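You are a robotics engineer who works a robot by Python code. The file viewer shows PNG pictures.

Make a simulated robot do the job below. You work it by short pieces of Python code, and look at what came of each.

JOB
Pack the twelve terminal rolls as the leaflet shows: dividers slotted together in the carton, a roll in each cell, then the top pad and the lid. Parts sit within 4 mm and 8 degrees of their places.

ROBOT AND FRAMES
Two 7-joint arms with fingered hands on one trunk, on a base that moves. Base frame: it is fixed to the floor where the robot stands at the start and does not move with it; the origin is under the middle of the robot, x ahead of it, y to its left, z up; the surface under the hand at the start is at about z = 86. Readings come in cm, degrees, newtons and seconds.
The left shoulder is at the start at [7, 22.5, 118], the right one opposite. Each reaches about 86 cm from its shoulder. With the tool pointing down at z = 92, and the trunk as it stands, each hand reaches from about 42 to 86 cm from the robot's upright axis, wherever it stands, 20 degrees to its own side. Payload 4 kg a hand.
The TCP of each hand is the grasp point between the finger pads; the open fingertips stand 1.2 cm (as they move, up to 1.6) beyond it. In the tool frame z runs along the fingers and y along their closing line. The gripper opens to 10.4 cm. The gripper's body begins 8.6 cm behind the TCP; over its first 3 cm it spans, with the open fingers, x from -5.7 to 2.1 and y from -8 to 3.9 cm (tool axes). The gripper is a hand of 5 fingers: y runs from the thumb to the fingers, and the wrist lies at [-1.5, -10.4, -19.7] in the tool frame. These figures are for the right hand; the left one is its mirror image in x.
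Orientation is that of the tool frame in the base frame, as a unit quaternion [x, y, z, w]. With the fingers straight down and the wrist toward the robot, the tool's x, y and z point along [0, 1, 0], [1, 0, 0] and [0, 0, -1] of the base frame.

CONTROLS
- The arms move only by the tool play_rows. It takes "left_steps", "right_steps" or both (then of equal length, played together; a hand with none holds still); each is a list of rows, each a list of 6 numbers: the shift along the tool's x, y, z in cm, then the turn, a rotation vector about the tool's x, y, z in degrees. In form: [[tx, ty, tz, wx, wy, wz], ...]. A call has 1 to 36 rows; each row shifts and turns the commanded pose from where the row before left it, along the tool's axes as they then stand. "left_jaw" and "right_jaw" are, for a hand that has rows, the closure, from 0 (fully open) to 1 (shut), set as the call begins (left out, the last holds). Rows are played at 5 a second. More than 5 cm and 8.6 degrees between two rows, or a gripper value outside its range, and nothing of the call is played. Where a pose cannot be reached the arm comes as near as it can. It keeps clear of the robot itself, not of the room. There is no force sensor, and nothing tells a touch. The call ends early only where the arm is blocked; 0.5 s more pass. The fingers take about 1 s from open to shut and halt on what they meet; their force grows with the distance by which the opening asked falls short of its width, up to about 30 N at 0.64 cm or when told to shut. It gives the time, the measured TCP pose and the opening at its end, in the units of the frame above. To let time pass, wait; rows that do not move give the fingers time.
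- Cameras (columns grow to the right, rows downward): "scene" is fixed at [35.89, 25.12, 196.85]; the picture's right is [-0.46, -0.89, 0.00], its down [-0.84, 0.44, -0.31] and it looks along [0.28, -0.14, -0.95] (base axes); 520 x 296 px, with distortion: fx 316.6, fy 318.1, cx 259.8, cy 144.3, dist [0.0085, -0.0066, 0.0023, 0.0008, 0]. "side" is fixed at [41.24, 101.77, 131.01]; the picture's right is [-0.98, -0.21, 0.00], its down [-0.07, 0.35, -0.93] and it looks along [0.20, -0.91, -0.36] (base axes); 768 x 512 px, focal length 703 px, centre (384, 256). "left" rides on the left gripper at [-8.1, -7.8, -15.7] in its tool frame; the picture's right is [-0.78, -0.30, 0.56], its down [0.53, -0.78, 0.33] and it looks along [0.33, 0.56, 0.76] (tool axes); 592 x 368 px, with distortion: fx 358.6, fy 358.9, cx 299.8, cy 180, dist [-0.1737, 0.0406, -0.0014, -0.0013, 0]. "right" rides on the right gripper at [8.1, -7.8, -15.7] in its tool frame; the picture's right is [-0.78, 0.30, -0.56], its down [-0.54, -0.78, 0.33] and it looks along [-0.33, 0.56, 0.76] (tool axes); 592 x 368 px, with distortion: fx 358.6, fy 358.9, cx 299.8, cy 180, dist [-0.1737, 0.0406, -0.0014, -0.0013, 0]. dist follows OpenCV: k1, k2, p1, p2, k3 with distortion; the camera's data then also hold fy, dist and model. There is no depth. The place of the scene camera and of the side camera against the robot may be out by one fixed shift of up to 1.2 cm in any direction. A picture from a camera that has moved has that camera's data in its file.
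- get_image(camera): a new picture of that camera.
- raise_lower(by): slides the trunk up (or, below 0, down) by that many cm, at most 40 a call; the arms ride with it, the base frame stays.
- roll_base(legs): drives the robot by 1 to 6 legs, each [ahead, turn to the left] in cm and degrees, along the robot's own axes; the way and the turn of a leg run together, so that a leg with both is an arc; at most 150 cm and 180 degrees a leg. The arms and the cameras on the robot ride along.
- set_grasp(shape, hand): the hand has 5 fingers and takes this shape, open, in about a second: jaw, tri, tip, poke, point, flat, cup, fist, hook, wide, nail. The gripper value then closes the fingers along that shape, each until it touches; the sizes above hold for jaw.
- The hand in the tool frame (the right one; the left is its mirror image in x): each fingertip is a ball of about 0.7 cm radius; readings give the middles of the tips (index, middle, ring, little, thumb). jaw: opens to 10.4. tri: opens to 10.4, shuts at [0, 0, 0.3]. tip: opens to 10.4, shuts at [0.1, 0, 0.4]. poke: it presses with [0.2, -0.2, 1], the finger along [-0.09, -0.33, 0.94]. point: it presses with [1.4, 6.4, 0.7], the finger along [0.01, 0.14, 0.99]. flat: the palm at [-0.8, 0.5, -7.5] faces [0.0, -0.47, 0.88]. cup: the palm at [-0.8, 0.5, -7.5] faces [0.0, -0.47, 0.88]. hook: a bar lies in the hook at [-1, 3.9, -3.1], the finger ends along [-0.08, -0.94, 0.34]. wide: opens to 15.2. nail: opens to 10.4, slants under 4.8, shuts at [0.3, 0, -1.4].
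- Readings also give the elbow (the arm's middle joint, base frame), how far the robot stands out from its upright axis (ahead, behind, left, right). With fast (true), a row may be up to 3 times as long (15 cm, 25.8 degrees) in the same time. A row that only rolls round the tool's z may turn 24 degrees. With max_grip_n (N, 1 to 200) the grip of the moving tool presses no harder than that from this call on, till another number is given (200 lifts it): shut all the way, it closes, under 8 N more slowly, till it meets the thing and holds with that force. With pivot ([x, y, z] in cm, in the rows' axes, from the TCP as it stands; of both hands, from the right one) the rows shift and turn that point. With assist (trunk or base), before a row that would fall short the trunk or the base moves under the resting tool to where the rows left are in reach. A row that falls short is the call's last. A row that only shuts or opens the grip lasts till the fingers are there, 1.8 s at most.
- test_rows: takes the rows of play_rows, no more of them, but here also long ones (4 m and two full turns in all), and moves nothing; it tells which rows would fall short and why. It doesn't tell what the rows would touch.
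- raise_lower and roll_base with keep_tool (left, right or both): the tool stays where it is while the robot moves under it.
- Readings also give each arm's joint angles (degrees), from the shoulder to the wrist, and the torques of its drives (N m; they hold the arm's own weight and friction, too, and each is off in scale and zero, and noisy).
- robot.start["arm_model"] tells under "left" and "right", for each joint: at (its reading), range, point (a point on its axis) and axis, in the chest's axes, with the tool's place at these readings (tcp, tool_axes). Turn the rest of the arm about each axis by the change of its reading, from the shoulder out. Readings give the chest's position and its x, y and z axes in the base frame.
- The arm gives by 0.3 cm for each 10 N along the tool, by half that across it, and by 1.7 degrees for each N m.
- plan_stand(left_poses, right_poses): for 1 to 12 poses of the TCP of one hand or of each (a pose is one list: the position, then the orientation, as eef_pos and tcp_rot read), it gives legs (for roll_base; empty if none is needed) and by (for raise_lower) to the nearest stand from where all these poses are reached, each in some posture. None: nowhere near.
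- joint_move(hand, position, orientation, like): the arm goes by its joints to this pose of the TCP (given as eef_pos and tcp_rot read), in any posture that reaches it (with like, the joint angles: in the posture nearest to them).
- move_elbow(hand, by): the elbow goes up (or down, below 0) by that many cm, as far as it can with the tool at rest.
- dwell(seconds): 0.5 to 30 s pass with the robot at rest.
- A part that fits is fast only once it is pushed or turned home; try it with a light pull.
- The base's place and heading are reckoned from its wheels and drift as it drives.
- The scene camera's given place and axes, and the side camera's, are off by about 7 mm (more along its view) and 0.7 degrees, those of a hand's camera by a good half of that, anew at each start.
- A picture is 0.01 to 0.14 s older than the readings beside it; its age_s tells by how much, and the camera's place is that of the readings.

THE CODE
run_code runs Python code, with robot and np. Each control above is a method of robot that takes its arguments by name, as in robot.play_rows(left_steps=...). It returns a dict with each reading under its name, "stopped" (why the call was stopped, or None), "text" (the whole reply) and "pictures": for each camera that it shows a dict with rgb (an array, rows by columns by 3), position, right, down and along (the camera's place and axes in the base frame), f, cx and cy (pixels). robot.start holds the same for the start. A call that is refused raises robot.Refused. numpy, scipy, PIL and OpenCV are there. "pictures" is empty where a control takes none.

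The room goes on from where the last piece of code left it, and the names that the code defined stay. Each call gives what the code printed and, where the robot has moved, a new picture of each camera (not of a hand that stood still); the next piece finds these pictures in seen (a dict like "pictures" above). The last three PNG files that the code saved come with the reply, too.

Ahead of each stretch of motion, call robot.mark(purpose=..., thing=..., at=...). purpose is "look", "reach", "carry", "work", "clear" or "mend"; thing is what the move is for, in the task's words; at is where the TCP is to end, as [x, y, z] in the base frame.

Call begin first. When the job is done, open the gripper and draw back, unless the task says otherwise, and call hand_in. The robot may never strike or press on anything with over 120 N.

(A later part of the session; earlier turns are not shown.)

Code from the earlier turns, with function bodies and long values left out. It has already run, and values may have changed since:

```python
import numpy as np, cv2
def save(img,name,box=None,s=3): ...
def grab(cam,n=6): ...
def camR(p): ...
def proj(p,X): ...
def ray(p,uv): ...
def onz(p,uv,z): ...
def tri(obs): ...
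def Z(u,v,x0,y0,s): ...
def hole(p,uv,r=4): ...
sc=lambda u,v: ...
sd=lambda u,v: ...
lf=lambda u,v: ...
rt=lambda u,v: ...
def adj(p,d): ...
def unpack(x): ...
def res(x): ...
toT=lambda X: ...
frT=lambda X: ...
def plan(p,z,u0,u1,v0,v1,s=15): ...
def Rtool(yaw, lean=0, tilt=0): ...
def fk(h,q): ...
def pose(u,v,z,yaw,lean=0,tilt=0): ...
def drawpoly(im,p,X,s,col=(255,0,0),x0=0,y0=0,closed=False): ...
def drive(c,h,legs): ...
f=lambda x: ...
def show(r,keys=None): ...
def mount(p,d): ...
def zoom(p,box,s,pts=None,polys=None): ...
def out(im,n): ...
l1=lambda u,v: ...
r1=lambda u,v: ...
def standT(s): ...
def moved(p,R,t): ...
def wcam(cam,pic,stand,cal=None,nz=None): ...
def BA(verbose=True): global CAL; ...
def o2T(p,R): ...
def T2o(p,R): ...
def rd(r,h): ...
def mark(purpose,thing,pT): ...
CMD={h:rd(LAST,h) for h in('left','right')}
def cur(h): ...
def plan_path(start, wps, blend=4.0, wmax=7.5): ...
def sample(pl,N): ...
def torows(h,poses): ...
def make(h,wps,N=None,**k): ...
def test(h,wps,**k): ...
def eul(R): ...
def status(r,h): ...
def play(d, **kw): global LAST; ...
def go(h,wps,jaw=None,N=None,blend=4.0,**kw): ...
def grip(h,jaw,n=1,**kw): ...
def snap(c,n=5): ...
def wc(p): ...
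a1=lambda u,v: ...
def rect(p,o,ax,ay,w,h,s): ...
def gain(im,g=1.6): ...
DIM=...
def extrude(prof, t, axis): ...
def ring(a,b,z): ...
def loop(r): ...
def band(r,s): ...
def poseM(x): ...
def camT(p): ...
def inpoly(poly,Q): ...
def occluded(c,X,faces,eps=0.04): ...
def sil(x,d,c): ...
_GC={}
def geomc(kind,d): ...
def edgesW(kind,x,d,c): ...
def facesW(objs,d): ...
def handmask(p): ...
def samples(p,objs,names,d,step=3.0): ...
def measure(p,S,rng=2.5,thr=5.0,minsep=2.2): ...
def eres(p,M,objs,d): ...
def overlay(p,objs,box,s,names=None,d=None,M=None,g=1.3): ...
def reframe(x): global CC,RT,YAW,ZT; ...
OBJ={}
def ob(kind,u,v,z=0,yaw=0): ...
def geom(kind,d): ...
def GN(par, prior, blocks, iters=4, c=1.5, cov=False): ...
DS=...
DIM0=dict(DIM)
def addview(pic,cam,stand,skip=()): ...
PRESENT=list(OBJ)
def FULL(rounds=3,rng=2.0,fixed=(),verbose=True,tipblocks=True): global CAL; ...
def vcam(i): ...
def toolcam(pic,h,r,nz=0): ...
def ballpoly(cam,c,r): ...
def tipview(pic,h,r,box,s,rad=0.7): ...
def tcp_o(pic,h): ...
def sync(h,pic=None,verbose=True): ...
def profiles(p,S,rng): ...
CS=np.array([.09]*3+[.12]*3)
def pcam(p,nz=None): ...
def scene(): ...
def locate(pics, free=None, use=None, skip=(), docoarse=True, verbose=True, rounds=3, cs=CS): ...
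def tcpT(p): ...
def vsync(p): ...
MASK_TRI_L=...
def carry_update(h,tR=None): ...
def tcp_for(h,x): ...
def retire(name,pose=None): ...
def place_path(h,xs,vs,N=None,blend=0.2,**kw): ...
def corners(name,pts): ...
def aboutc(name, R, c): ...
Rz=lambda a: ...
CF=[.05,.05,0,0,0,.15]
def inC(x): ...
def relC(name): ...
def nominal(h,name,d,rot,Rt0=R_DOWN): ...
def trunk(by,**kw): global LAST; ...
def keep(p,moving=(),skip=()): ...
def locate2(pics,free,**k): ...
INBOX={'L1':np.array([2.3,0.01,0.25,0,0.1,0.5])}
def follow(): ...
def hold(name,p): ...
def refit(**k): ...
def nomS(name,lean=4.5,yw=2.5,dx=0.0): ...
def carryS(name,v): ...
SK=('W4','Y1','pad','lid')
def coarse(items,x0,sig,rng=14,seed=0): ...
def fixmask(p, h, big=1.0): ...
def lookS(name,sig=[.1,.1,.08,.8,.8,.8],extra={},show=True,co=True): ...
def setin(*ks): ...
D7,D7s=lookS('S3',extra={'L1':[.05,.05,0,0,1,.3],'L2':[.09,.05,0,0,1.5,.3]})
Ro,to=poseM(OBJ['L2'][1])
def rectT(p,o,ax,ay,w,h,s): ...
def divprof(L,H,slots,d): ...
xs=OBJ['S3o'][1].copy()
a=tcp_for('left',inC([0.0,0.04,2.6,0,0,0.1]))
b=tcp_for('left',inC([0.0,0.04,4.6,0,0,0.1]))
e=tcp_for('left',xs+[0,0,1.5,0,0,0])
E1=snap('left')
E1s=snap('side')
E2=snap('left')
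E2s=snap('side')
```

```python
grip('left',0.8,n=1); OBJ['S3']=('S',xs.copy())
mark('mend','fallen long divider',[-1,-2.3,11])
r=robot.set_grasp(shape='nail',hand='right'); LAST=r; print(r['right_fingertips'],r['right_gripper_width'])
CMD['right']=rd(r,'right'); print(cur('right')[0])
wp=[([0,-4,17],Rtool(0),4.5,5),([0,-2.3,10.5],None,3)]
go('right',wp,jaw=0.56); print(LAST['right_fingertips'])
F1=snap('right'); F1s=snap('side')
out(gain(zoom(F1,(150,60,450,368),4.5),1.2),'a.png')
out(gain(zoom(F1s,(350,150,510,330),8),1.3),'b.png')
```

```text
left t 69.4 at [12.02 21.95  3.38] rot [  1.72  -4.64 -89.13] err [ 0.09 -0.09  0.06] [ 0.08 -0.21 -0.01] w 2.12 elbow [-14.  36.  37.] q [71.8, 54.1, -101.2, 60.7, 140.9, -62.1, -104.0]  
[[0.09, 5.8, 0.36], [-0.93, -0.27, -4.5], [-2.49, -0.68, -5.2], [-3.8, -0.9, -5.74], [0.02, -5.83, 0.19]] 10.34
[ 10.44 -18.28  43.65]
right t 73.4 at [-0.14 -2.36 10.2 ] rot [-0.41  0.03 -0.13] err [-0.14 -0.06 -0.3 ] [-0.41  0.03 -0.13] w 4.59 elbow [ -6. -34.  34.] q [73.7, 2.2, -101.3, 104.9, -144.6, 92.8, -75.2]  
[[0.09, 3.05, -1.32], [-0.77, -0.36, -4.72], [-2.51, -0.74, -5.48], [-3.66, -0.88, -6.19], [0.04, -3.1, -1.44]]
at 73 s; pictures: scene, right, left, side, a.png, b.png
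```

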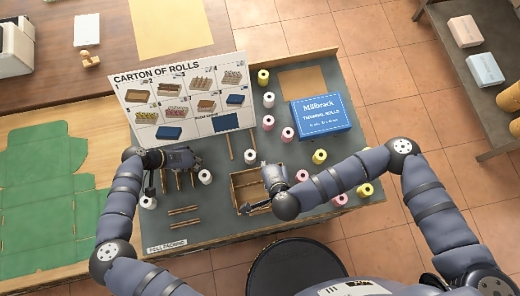

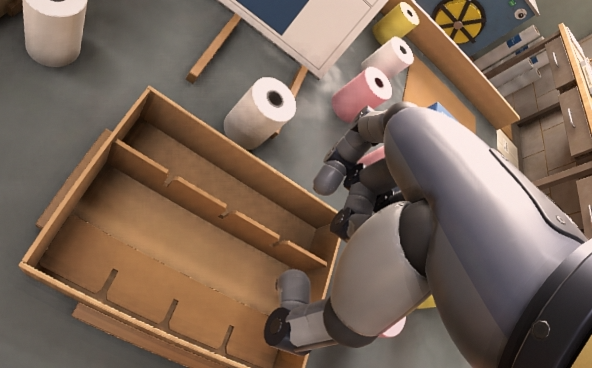

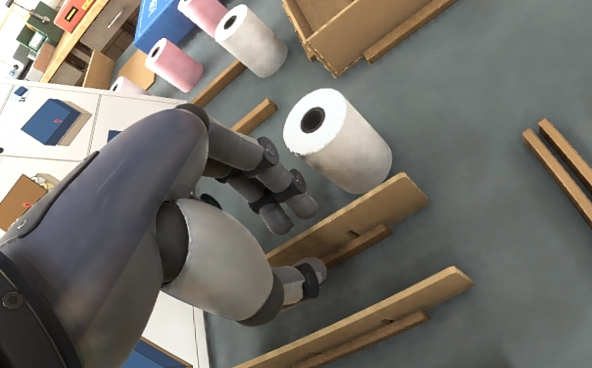

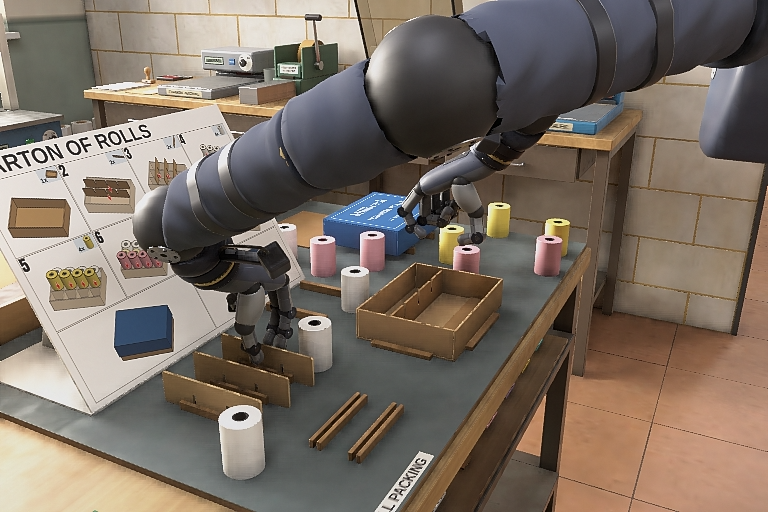

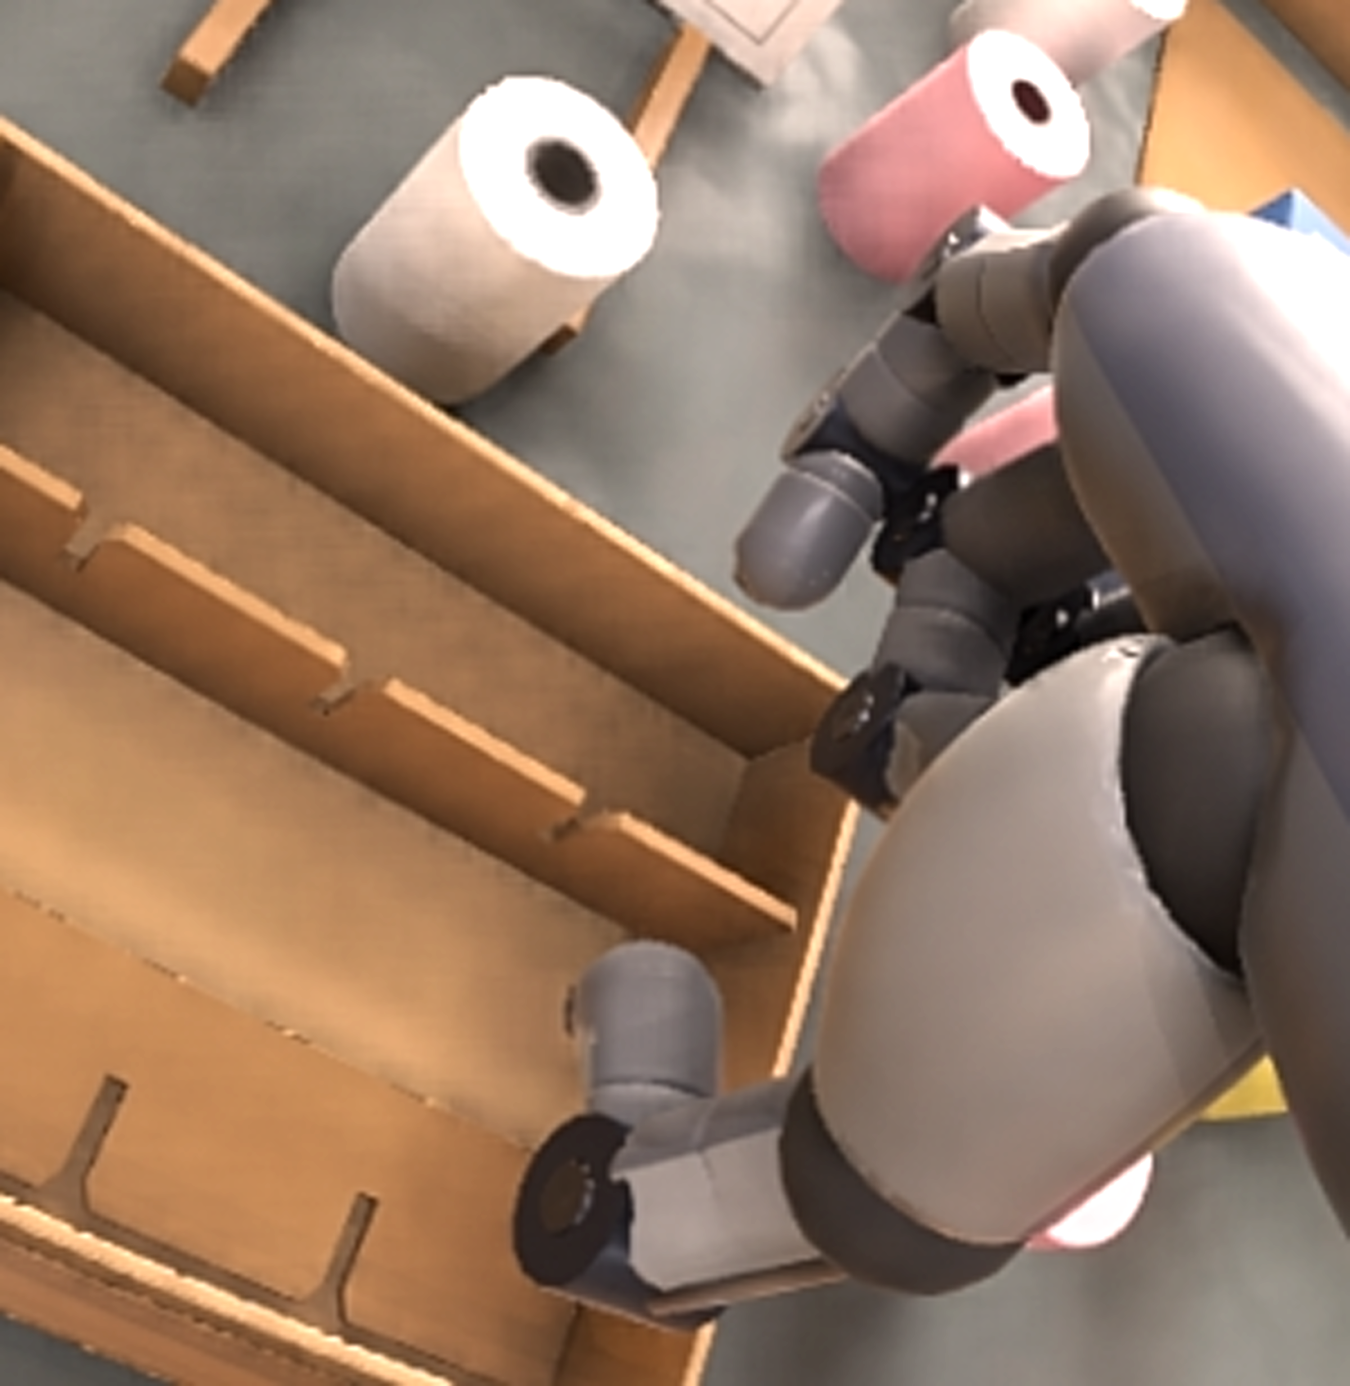

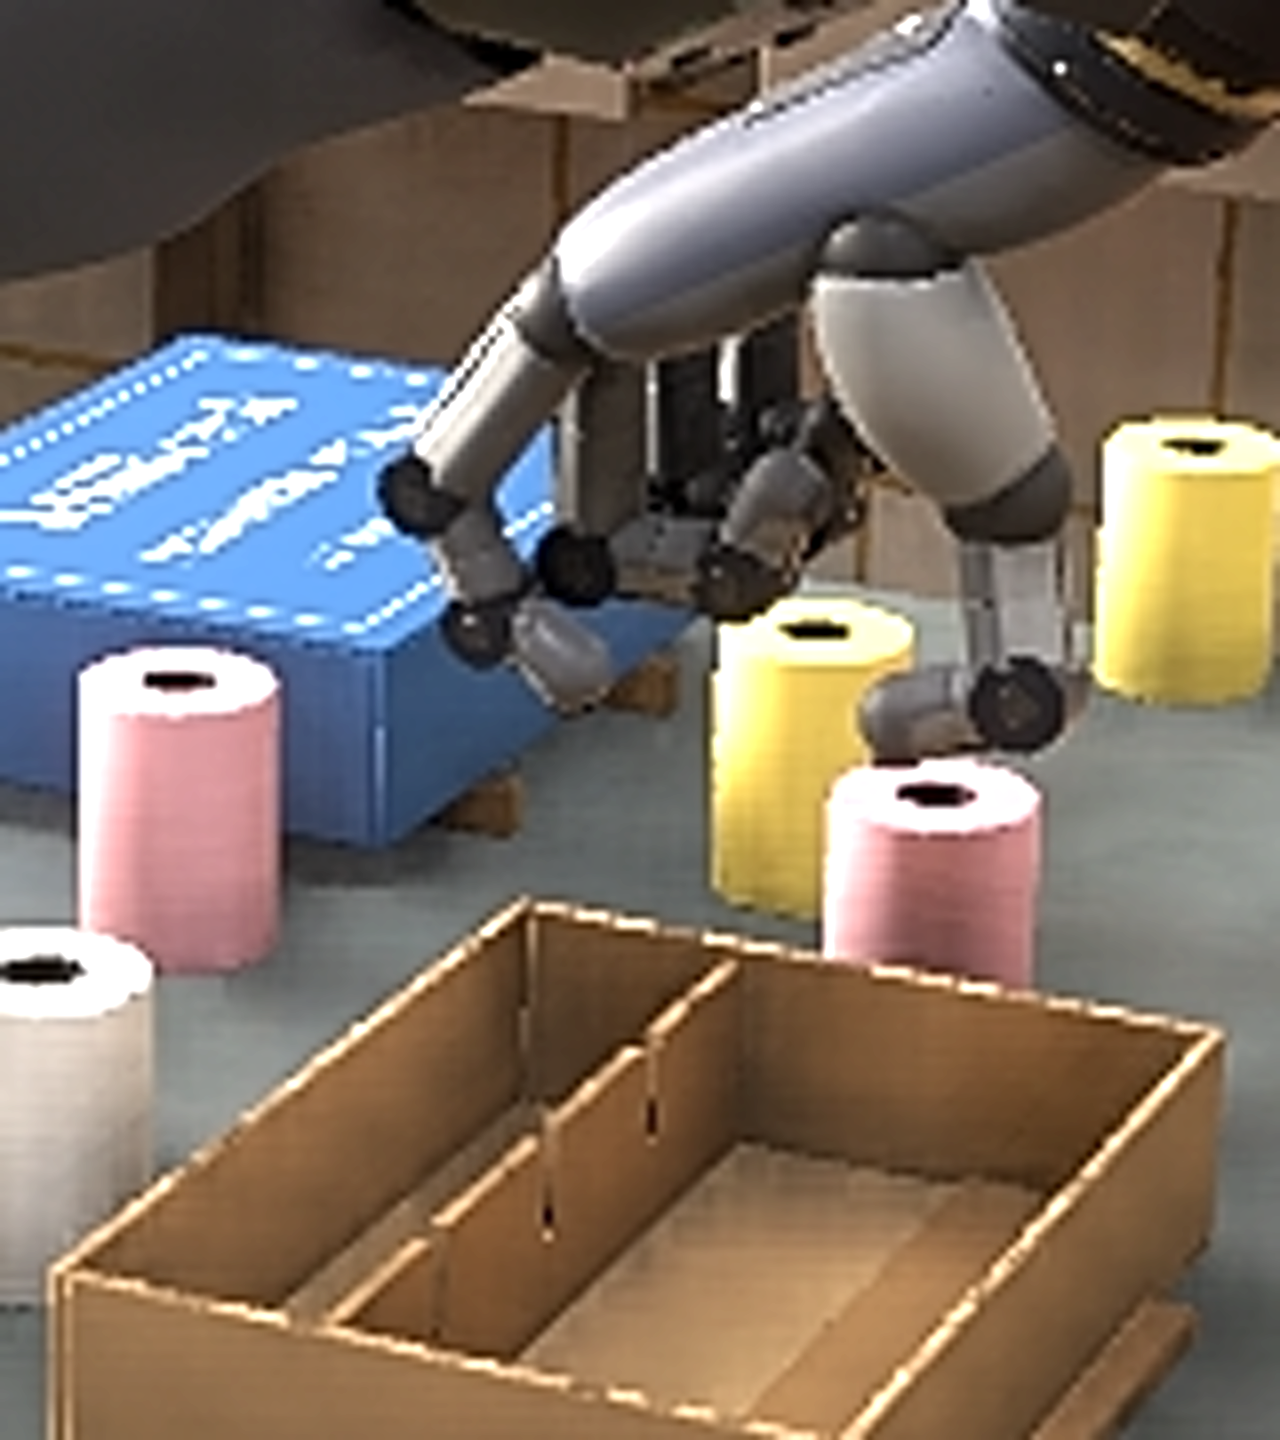

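```python
import inspect
ps={c:snap(c) for c in ['scene','side','right']}
from PIL import Image
out(zoom(ps['scene'],(130,40,400,260),4),'a.png'); out(zoom(ps['side'],(250,100,620,380),3),'b.png'); out(zoom(ps['right'],(0,0,592,368),2),'c.png')
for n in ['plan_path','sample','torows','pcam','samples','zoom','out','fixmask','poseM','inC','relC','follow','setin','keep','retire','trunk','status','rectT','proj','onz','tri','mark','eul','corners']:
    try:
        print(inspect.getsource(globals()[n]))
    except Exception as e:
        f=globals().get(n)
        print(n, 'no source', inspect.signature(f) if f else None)
```

```text
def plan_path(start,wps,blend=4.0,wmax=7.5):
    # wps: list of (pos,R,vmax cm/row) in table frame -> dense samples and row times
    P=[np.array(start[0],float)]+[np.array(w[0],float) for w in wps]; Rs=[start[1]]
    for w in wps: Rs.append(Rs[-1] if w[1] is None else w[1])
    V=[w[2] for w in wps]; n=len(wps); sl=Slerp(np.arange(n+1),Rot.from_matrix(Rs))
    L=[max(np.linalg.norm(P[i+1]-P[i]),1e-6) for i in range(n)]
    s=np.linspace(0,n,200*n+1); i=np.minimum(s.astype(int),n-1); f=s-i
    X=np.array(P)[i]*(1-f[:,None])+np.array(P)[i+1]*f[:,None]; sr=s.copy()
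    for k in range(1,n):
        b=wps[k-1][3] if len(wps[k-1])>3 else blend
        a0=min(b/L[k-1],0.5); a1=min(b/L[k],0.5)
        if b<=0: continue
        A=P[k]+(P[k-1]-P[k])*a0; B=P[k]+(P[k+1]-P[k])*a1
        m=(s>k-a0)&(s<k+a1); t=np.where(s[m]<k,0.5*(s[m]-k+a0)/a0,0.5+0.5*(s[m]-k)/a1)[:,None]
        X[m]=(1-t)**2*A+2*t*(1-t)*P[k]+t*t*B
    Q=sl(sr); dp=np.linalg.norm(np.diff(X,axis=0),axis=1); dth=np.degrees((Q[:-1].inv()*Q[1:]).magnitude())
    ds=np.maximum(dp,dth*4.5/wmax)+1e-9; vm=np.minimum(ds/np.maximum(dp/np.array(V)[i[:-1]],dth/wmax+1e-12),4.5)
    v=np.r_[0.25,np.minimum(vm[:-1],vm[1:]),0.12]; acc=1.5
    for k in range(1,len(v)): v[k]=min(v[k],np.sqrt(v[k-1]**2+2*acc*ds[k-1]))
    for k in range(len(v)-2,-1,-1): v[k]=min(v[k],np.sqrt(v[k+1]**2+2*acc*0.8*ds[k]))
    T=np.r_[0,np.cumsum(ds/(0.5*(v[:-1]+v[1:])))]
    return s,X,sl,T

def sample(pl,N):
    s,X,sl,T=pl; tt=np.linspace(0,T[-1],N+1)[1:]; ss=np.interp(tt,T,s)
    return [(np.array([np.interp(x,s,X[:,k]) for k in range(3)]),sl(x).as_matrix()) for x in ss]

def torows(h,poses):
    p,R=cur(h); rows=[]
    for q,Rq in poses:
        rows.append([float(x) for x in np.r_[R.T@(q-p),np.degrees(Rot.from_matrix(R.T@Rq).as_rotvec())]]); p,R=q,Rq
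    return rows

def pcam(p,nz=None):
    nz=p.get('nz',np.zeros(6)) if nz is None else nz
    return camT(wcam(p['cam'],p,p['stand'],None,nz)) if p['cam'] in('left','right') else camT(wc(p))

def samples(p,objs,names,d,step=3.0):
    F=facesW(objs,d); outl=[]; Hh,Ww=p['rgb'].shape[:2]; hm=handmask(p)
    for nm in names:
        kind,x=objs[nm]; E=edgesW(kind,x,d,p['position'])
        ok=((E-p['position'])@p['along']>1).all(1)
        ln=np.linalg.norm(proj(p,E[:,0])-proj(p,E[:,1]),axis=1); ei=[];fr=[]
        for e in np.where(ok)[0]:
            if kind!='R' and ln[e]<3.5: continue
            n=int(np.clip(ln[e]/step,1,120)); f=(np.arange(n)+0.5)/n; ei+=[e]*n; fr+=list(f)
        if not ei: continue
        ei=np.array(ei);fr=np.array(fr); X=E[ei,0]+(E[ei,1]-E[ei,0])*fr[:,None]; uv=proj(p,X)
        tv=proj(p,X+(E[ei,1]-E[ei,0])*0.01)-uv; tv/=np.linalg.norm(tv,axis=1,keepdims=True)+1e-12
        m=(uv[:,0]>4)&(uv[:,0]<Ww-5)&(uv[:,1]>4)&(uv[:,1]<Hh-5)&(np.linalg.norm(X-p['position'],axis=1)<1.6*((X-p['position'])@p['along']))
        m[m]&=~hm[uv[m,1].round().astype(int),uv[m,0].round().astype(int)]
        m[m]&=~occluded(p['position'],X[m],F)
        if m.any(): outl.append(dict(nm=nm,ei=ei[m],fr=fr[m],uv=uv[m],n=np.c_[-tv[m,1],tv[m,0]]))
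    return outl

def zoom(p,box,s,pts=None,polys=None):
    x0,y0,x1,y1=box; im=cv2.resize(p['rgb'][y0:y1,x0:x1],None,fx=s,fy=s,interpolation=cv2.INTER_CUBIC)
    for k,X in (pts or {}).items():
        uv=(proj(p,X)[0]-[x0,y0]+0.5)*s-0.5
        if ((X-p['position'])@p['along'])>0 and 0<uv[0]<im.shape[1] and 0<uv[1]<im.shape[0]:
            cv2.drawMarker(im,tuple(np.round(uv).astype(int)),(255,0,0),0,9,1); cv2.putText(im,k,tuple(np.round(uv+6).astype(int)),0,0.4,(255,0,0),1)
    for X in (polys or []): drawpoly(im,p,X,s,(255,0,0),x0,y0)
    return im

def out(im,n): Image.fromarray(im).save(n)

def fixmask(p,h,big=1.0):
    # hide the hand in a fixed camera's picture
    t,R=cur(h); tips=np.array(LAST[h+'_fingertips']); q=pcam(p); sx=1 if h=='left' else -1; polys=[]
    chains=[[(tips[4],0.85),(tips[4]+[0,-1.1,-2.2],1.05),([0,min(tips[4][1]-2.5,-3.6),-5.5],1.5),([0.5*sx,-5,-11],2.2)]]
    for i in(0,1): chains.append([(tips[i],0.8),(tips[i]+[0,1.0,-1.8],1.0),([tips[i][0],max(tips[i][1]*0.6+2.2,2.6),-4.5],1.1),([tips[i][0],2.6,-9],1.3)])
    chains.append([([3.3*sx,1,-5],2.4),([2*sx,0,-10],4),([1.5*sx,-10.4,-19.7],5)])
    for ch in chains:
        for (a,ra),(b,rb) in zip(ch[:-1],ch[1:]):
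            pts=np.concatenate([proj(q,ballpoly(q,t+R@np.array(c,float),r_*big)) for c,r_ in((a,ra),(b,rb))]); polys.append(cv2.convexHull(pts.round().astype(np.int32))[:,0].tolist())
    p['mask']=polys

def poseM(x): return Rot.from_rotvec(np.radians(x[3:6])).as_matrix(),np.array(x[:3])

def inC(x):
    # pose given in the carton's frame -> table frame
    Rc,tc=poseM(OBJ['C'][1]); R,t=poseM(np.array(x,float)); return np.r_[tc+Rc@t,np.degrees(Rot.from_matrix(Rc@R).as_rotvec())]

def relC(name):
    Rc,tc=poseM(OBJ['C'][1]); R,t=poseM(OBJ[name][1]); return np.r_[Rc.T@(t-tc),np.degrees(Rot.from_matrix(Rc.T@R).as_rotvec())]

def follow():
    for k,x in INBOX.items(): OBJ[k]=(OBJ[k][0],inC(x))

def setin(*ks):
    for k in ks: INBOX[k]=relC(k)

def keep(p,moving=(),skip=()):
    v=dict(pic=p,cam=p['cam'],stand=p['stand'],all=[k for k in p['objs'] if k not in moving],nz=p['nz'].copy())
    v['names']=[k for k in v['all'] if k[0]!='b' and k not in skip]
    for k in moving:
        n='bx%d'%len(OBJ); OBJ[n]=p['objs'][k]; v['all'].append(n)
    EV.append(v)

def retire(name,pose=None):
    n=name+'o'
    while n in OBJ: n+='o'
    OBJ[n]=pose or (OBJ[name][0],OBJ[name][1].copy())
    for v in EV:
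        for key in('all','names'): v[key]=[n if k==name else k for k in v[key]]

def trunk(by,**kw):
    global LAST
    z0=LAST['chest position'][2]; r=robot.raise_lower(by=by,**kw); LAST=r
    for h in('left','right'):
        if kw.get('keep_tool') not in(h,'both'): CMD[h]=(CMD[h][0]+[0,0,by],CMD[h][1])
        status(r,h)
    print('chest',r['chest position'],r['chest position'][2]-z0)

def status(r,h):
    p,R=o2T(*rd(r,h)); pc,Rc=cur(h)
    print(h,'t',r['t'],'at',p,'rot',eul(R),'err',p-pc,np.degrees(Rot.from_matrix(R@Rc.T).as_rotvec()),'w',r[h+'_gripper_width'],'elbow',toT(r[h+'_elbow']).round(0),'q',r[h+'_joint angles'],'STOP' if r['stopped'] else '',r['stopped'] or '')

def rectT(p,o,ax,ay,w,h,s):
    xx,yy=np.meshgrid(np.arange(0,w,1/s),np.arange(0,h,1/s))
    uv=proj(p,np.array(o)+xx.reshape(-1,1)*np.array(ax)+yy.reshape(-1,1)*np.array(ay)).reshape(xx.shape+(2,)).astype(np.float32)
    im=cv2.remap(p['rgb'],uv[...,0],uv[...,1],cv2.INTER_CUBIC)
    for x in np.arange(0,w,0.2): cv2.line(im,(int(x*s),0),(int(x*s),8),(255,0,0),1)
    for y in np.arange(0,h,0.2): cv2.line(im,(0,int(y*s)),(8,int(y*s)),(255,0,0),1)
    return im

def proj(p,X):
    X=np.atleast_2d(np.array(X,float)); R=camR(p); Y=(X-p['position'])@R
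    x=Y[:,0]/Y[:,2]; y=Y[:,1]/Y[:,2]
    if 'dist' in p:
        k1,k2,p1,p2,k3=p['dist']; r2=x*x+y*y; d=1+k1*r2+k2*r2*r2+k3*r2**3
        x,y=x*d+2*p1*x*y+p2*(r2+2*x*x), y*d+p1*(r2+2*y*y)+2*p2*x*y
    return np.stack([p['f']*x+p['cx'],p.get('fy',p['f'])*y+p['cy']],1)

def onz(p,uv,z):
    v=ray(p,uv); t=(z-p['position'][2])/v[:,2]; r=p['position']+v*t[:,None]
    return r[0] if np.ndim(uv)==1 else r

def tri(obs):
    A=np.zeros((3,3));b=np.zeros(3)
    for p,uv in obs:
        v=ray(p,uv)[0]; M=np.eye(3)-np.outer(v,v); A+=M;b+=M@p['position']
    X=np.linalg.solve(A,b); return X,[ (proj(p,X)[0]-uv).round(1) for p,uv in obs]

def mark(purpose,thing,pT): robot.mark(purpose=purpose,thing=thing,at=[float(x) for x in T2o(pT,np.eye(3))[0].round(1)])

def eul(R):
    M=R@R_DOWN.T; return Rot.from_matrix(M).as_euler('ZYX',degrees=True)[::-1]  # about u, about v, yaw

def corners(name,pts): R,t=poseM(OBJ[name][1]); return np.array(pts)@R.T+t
at 73 s; pictures: a.png, b.png, c.png
```

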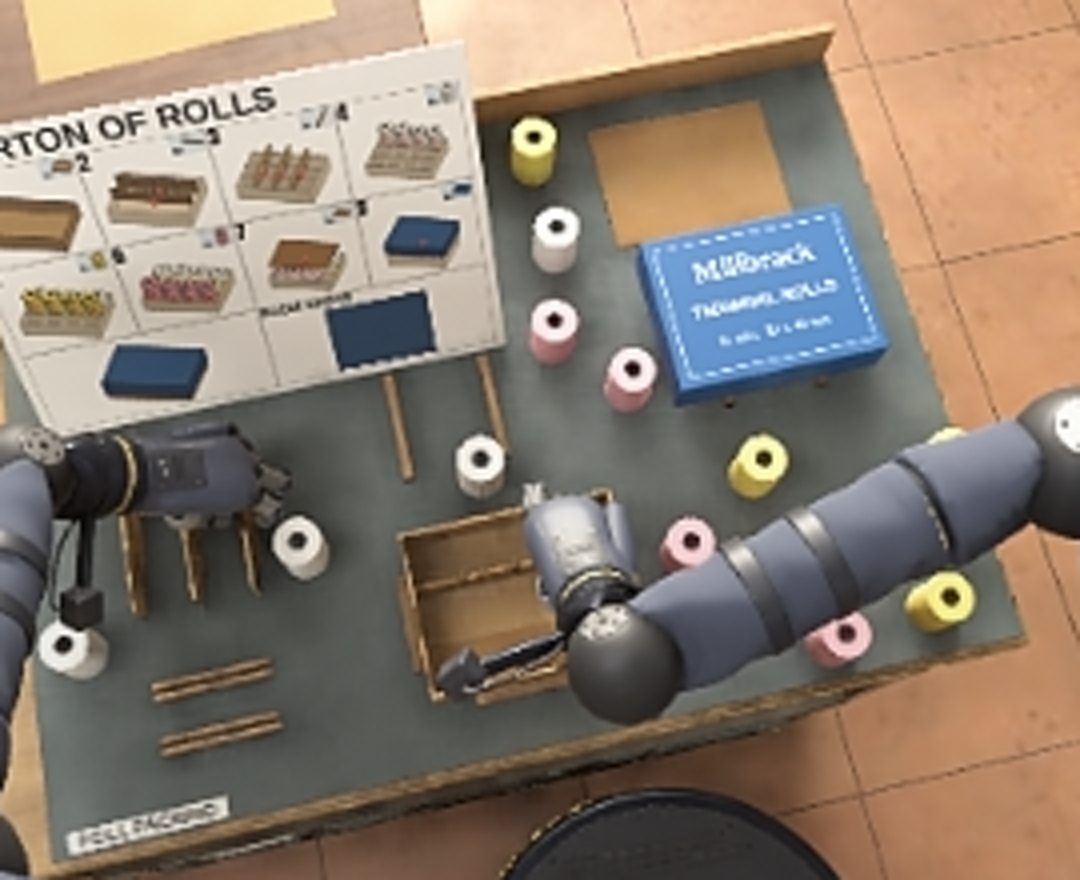

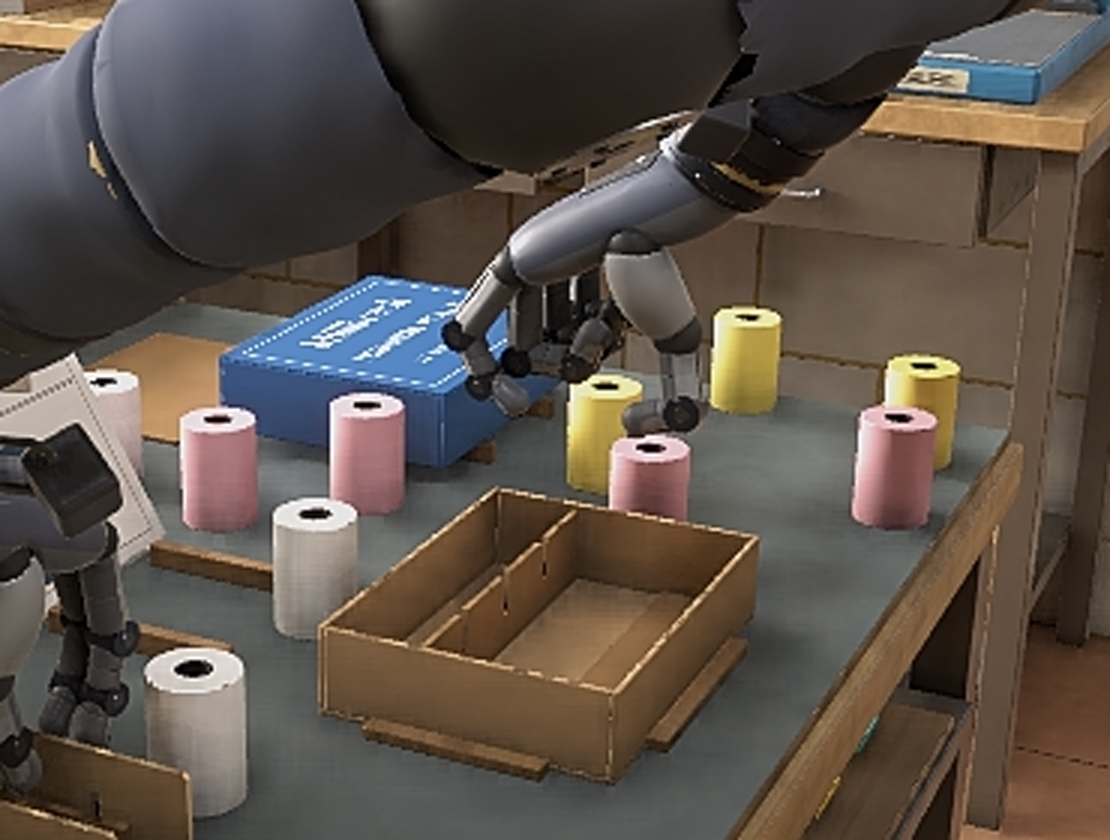

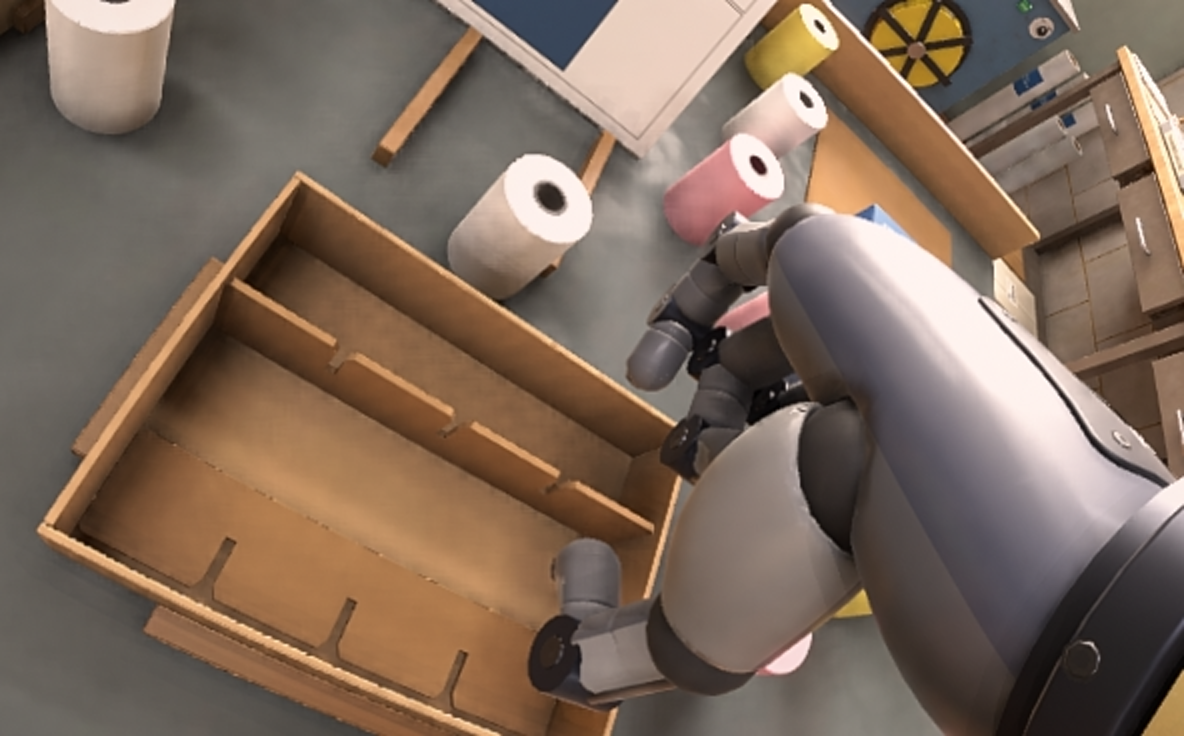

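```python
F1=snap('right',8); F1s=snap('side',8)
MASK_NAIL_R=[[(308,185),(322,150),(355,108),(410,98),(470,130),(530,190),(592,238),(592,368),(262,368),(260,325),(274,305),(274,268),(300,264),(316,290),(326,280),(330,215)]]
F1['mask']=MASK_NAIL_R; fixmask(F1s,'right',1.5)
locate2([F1,F1s],free={'C':CF},skip=SK)
print(SK,CF,CS)
t,R=tcpT(F1); print(t,eul(R),cur('right')[0])
out(overlay(pcam(F1),scene(),(0,0,592,368),2.4),'a.png')
out(zoom(F1s,(385,170,505,260),11),'b.png'); out(zoom(F1,(250,90,430,368),5),'c.png')
print(LAST['right_fingertips'])
```

```text
right nz [-0.05 -0.18  0.16 -0.04 -0.14 -0.13] {'C': (682, 0.11), 'L1': (301, 0.11), 'L2': (311, 0.25), 'W2': (75, 0.23), 'W3': (137, 0.22), 'P1': (120, 0.47)}
side nz [0. 0. 0. 0. 0. 0.] {'C': (94, 0.32)}
  C [-0.02  0.02  0.    0.    0.    0.06] +- [0.   0.01 0.   0.   0.   0.03]
('W4', 'Y1', 'pad', 'lid') [0.05, 0.05, 0, 0, 0, 0.15] [0.09 0.09 0.09 0.12 0.12 0.12]
[-0.09 -2.15 10.18] [-0.22  0.29 -0.02] [-0.  -2.3 10.5]
[[0.09, 3.05, -1.32], [-0.77, -0.36, -4.72], [-2.51, -0.74, -5.48], [-3.66, -0.88, -6.19], [0.04, -3.1, -1.44]]
at 73 s; pictures: a.png, b.png, c.png
```

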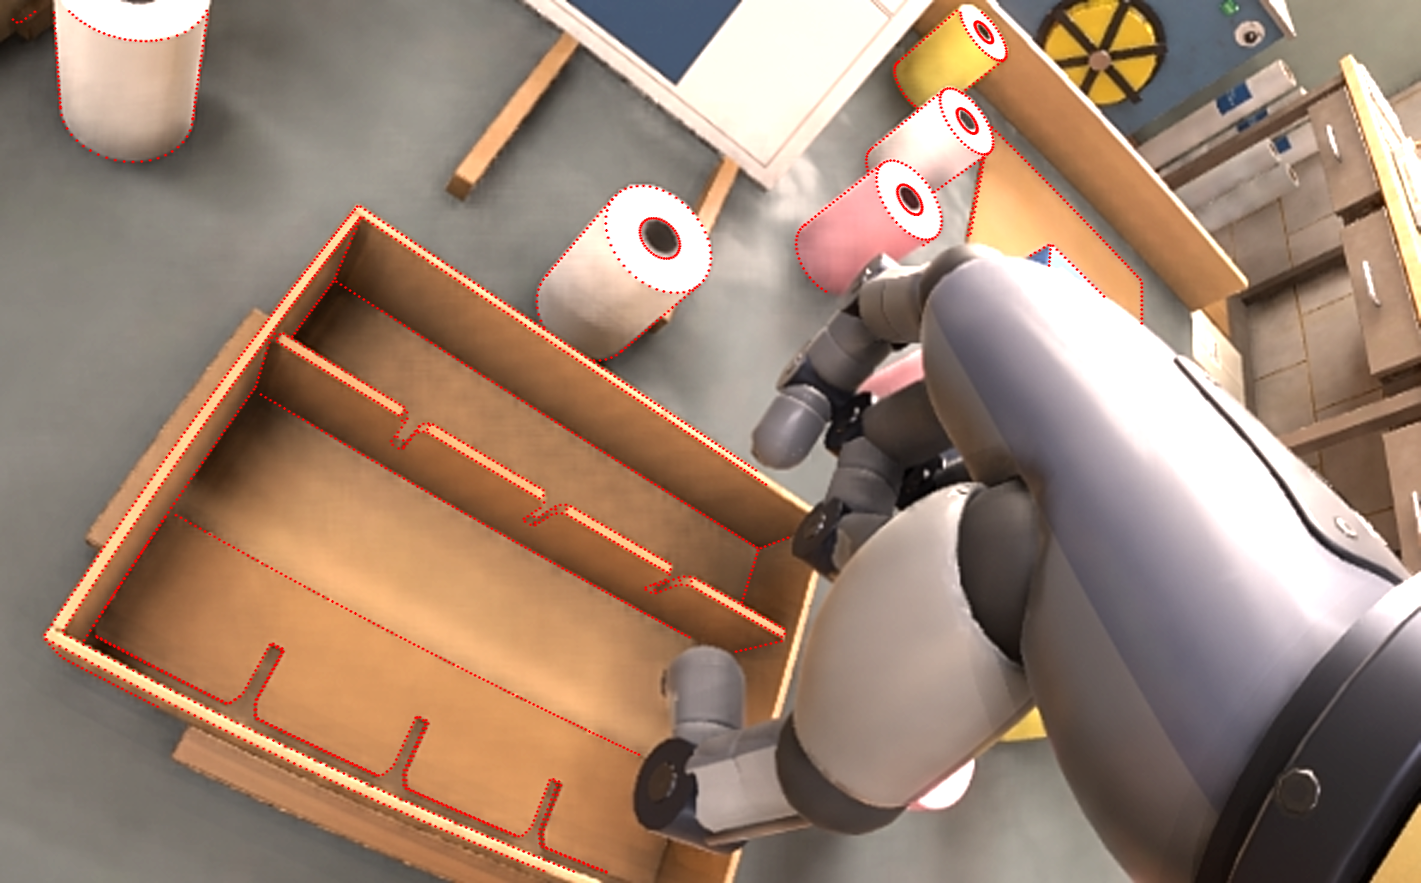

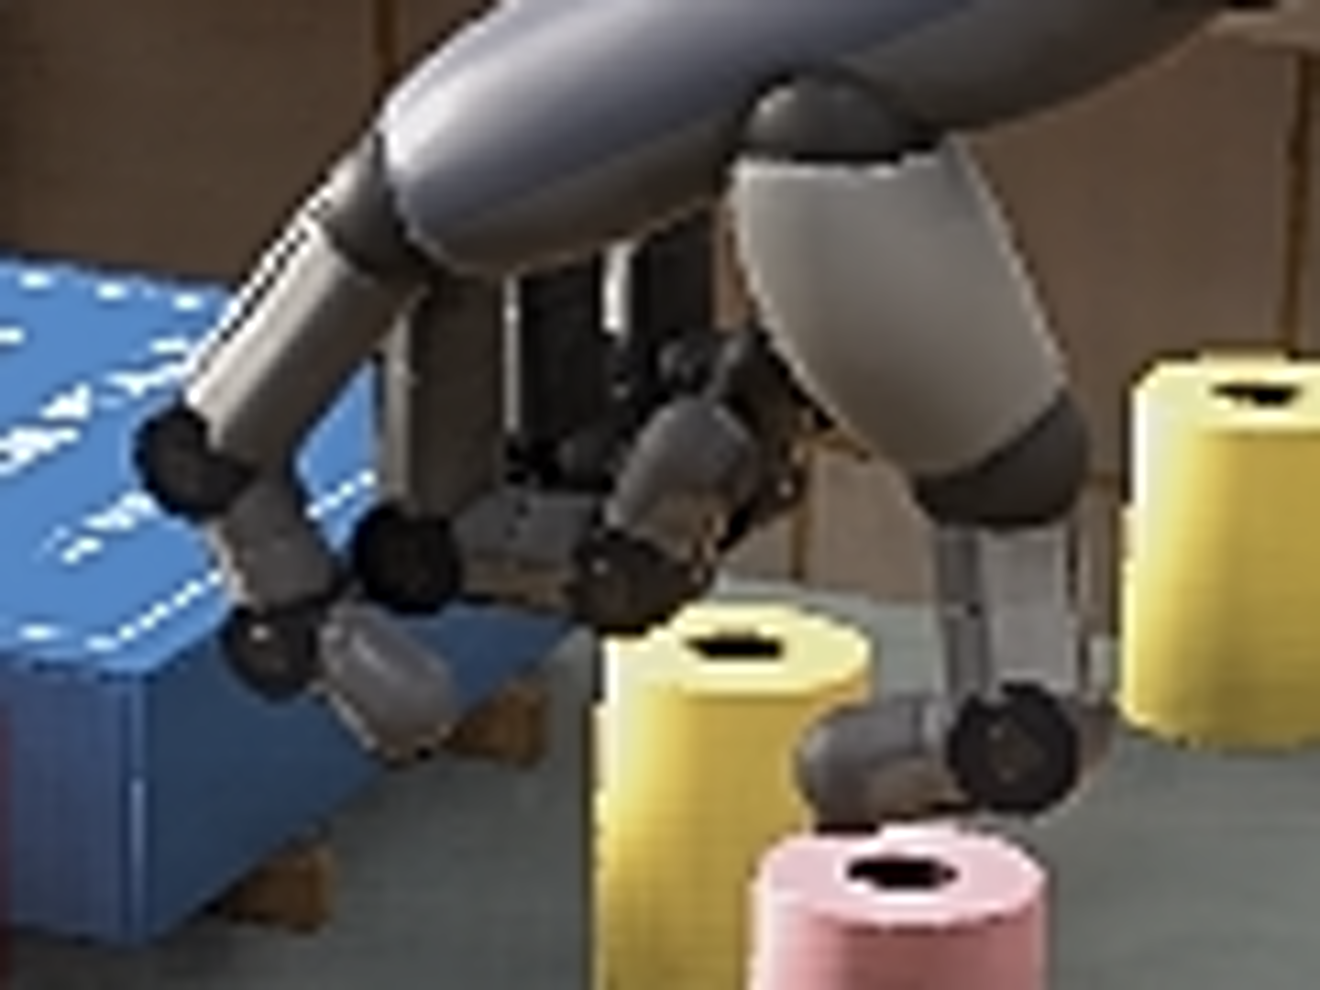

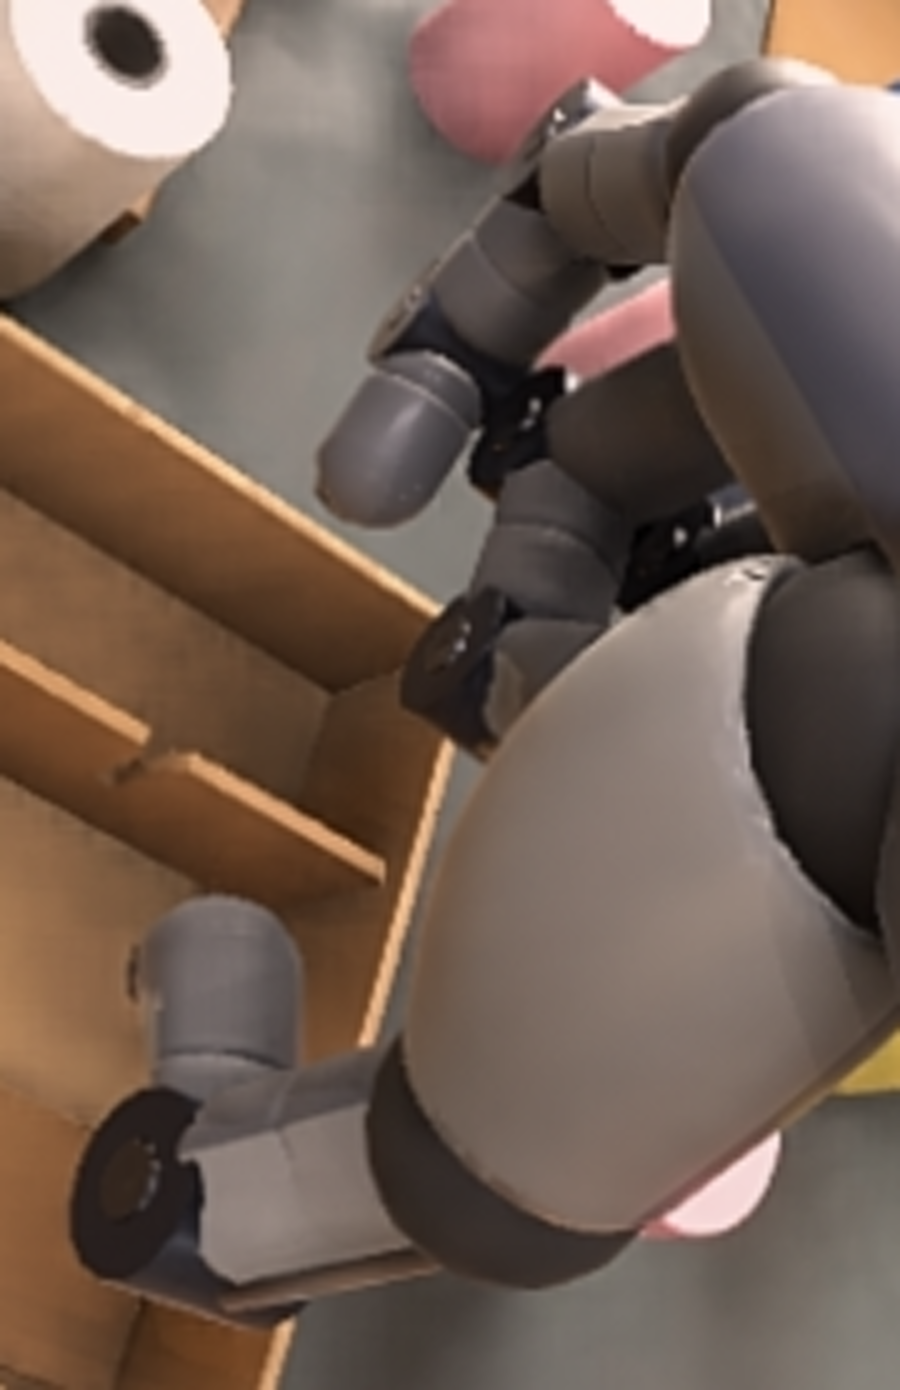

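```python
qs,qr=pcam(F1s),pcam(F1); t,R=tcpT(F1)
P={'thIP':((1015,748),(128,1178)),'iDIP':((270,648),(408,305)),'iPIP':((180,460),(548,125)),'mPIP':((405,555),(515,425)),'mDIP':((615,585),(445,640)),'thTip':((858,768),(222,972)),'iTip':((402,700),(378,465)),'thMCP':((1005,465),(500,1150))}
for k,(a,b) in P.items():
    X,e=tri([(qs,np.array([385,170])+(np.array(a)+.5)/11-.5),(qr,np.array([250,90])+(np.array(b)+.5)/5-.5)]); print(k,R.T@(X-t),e)
print(np.linalg.norm(qs['position']-t)/703/11,'cm per zoomed px')
# side view rectified on the tool's y-z plane
im=rectT(qs,t+R@[0.2,8,-10],-R[:,1],R[:,2],17,12,70)
for y in range(0,18): cv2.line(im,(y*70,0),(y*70,20),(0,255,0),2); cv2.putText(im,str(8-y),(y*70+3,35),0,0.6,(0,255,0),2)
for z in range(0,13): cv2.line(im,(0,z*70),(20,z*70),(0,255,0),2); cv2.putText(im,str(z-10),(22,z*70+5),0,0.6,(0,255,0),2)
out(im,'a.png')
print(R.T@(qs['position']-t))
```

```text
thIP [ 0.65 -5.33 -2.47] [array([-0.3, -0. ]), array([-0.1,  0.8])]
iDIP [ 0.61  4.52 -2.24] [array([-0.3, -0.3]), array([-0.4,  0.8])]
iPIP [ 0.94  5.61 -4.63] [array([-0.1, -0.1]), array([-0.3,  0.4])]
mPIP [-0.49  3.14 -3.31] [array([0., 0.]), array([ 0. , -0.1])]
mDIP [-0.26  0.25 -3.44] [array([-0.2, -0.1]), array([-0.3,  0.7])]
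thTip [-0.05 -3.07 -1.64] [array([-0.4, -0.1]), array([-0.2,  1.2])]
iTip [-0.    2.96 -1.59] [array([-0.2, -0.1]), array([-0.2,  0.4])]
thMCP [-0.56 -4.66 -5.58] [array([0.1, 0. ]), array([ 0. , -0.3])]
0.012497453147708459 cm per zoomed px
[ 83.9  -34.08 -33.75]
at 73 s; pictures: a.png
```

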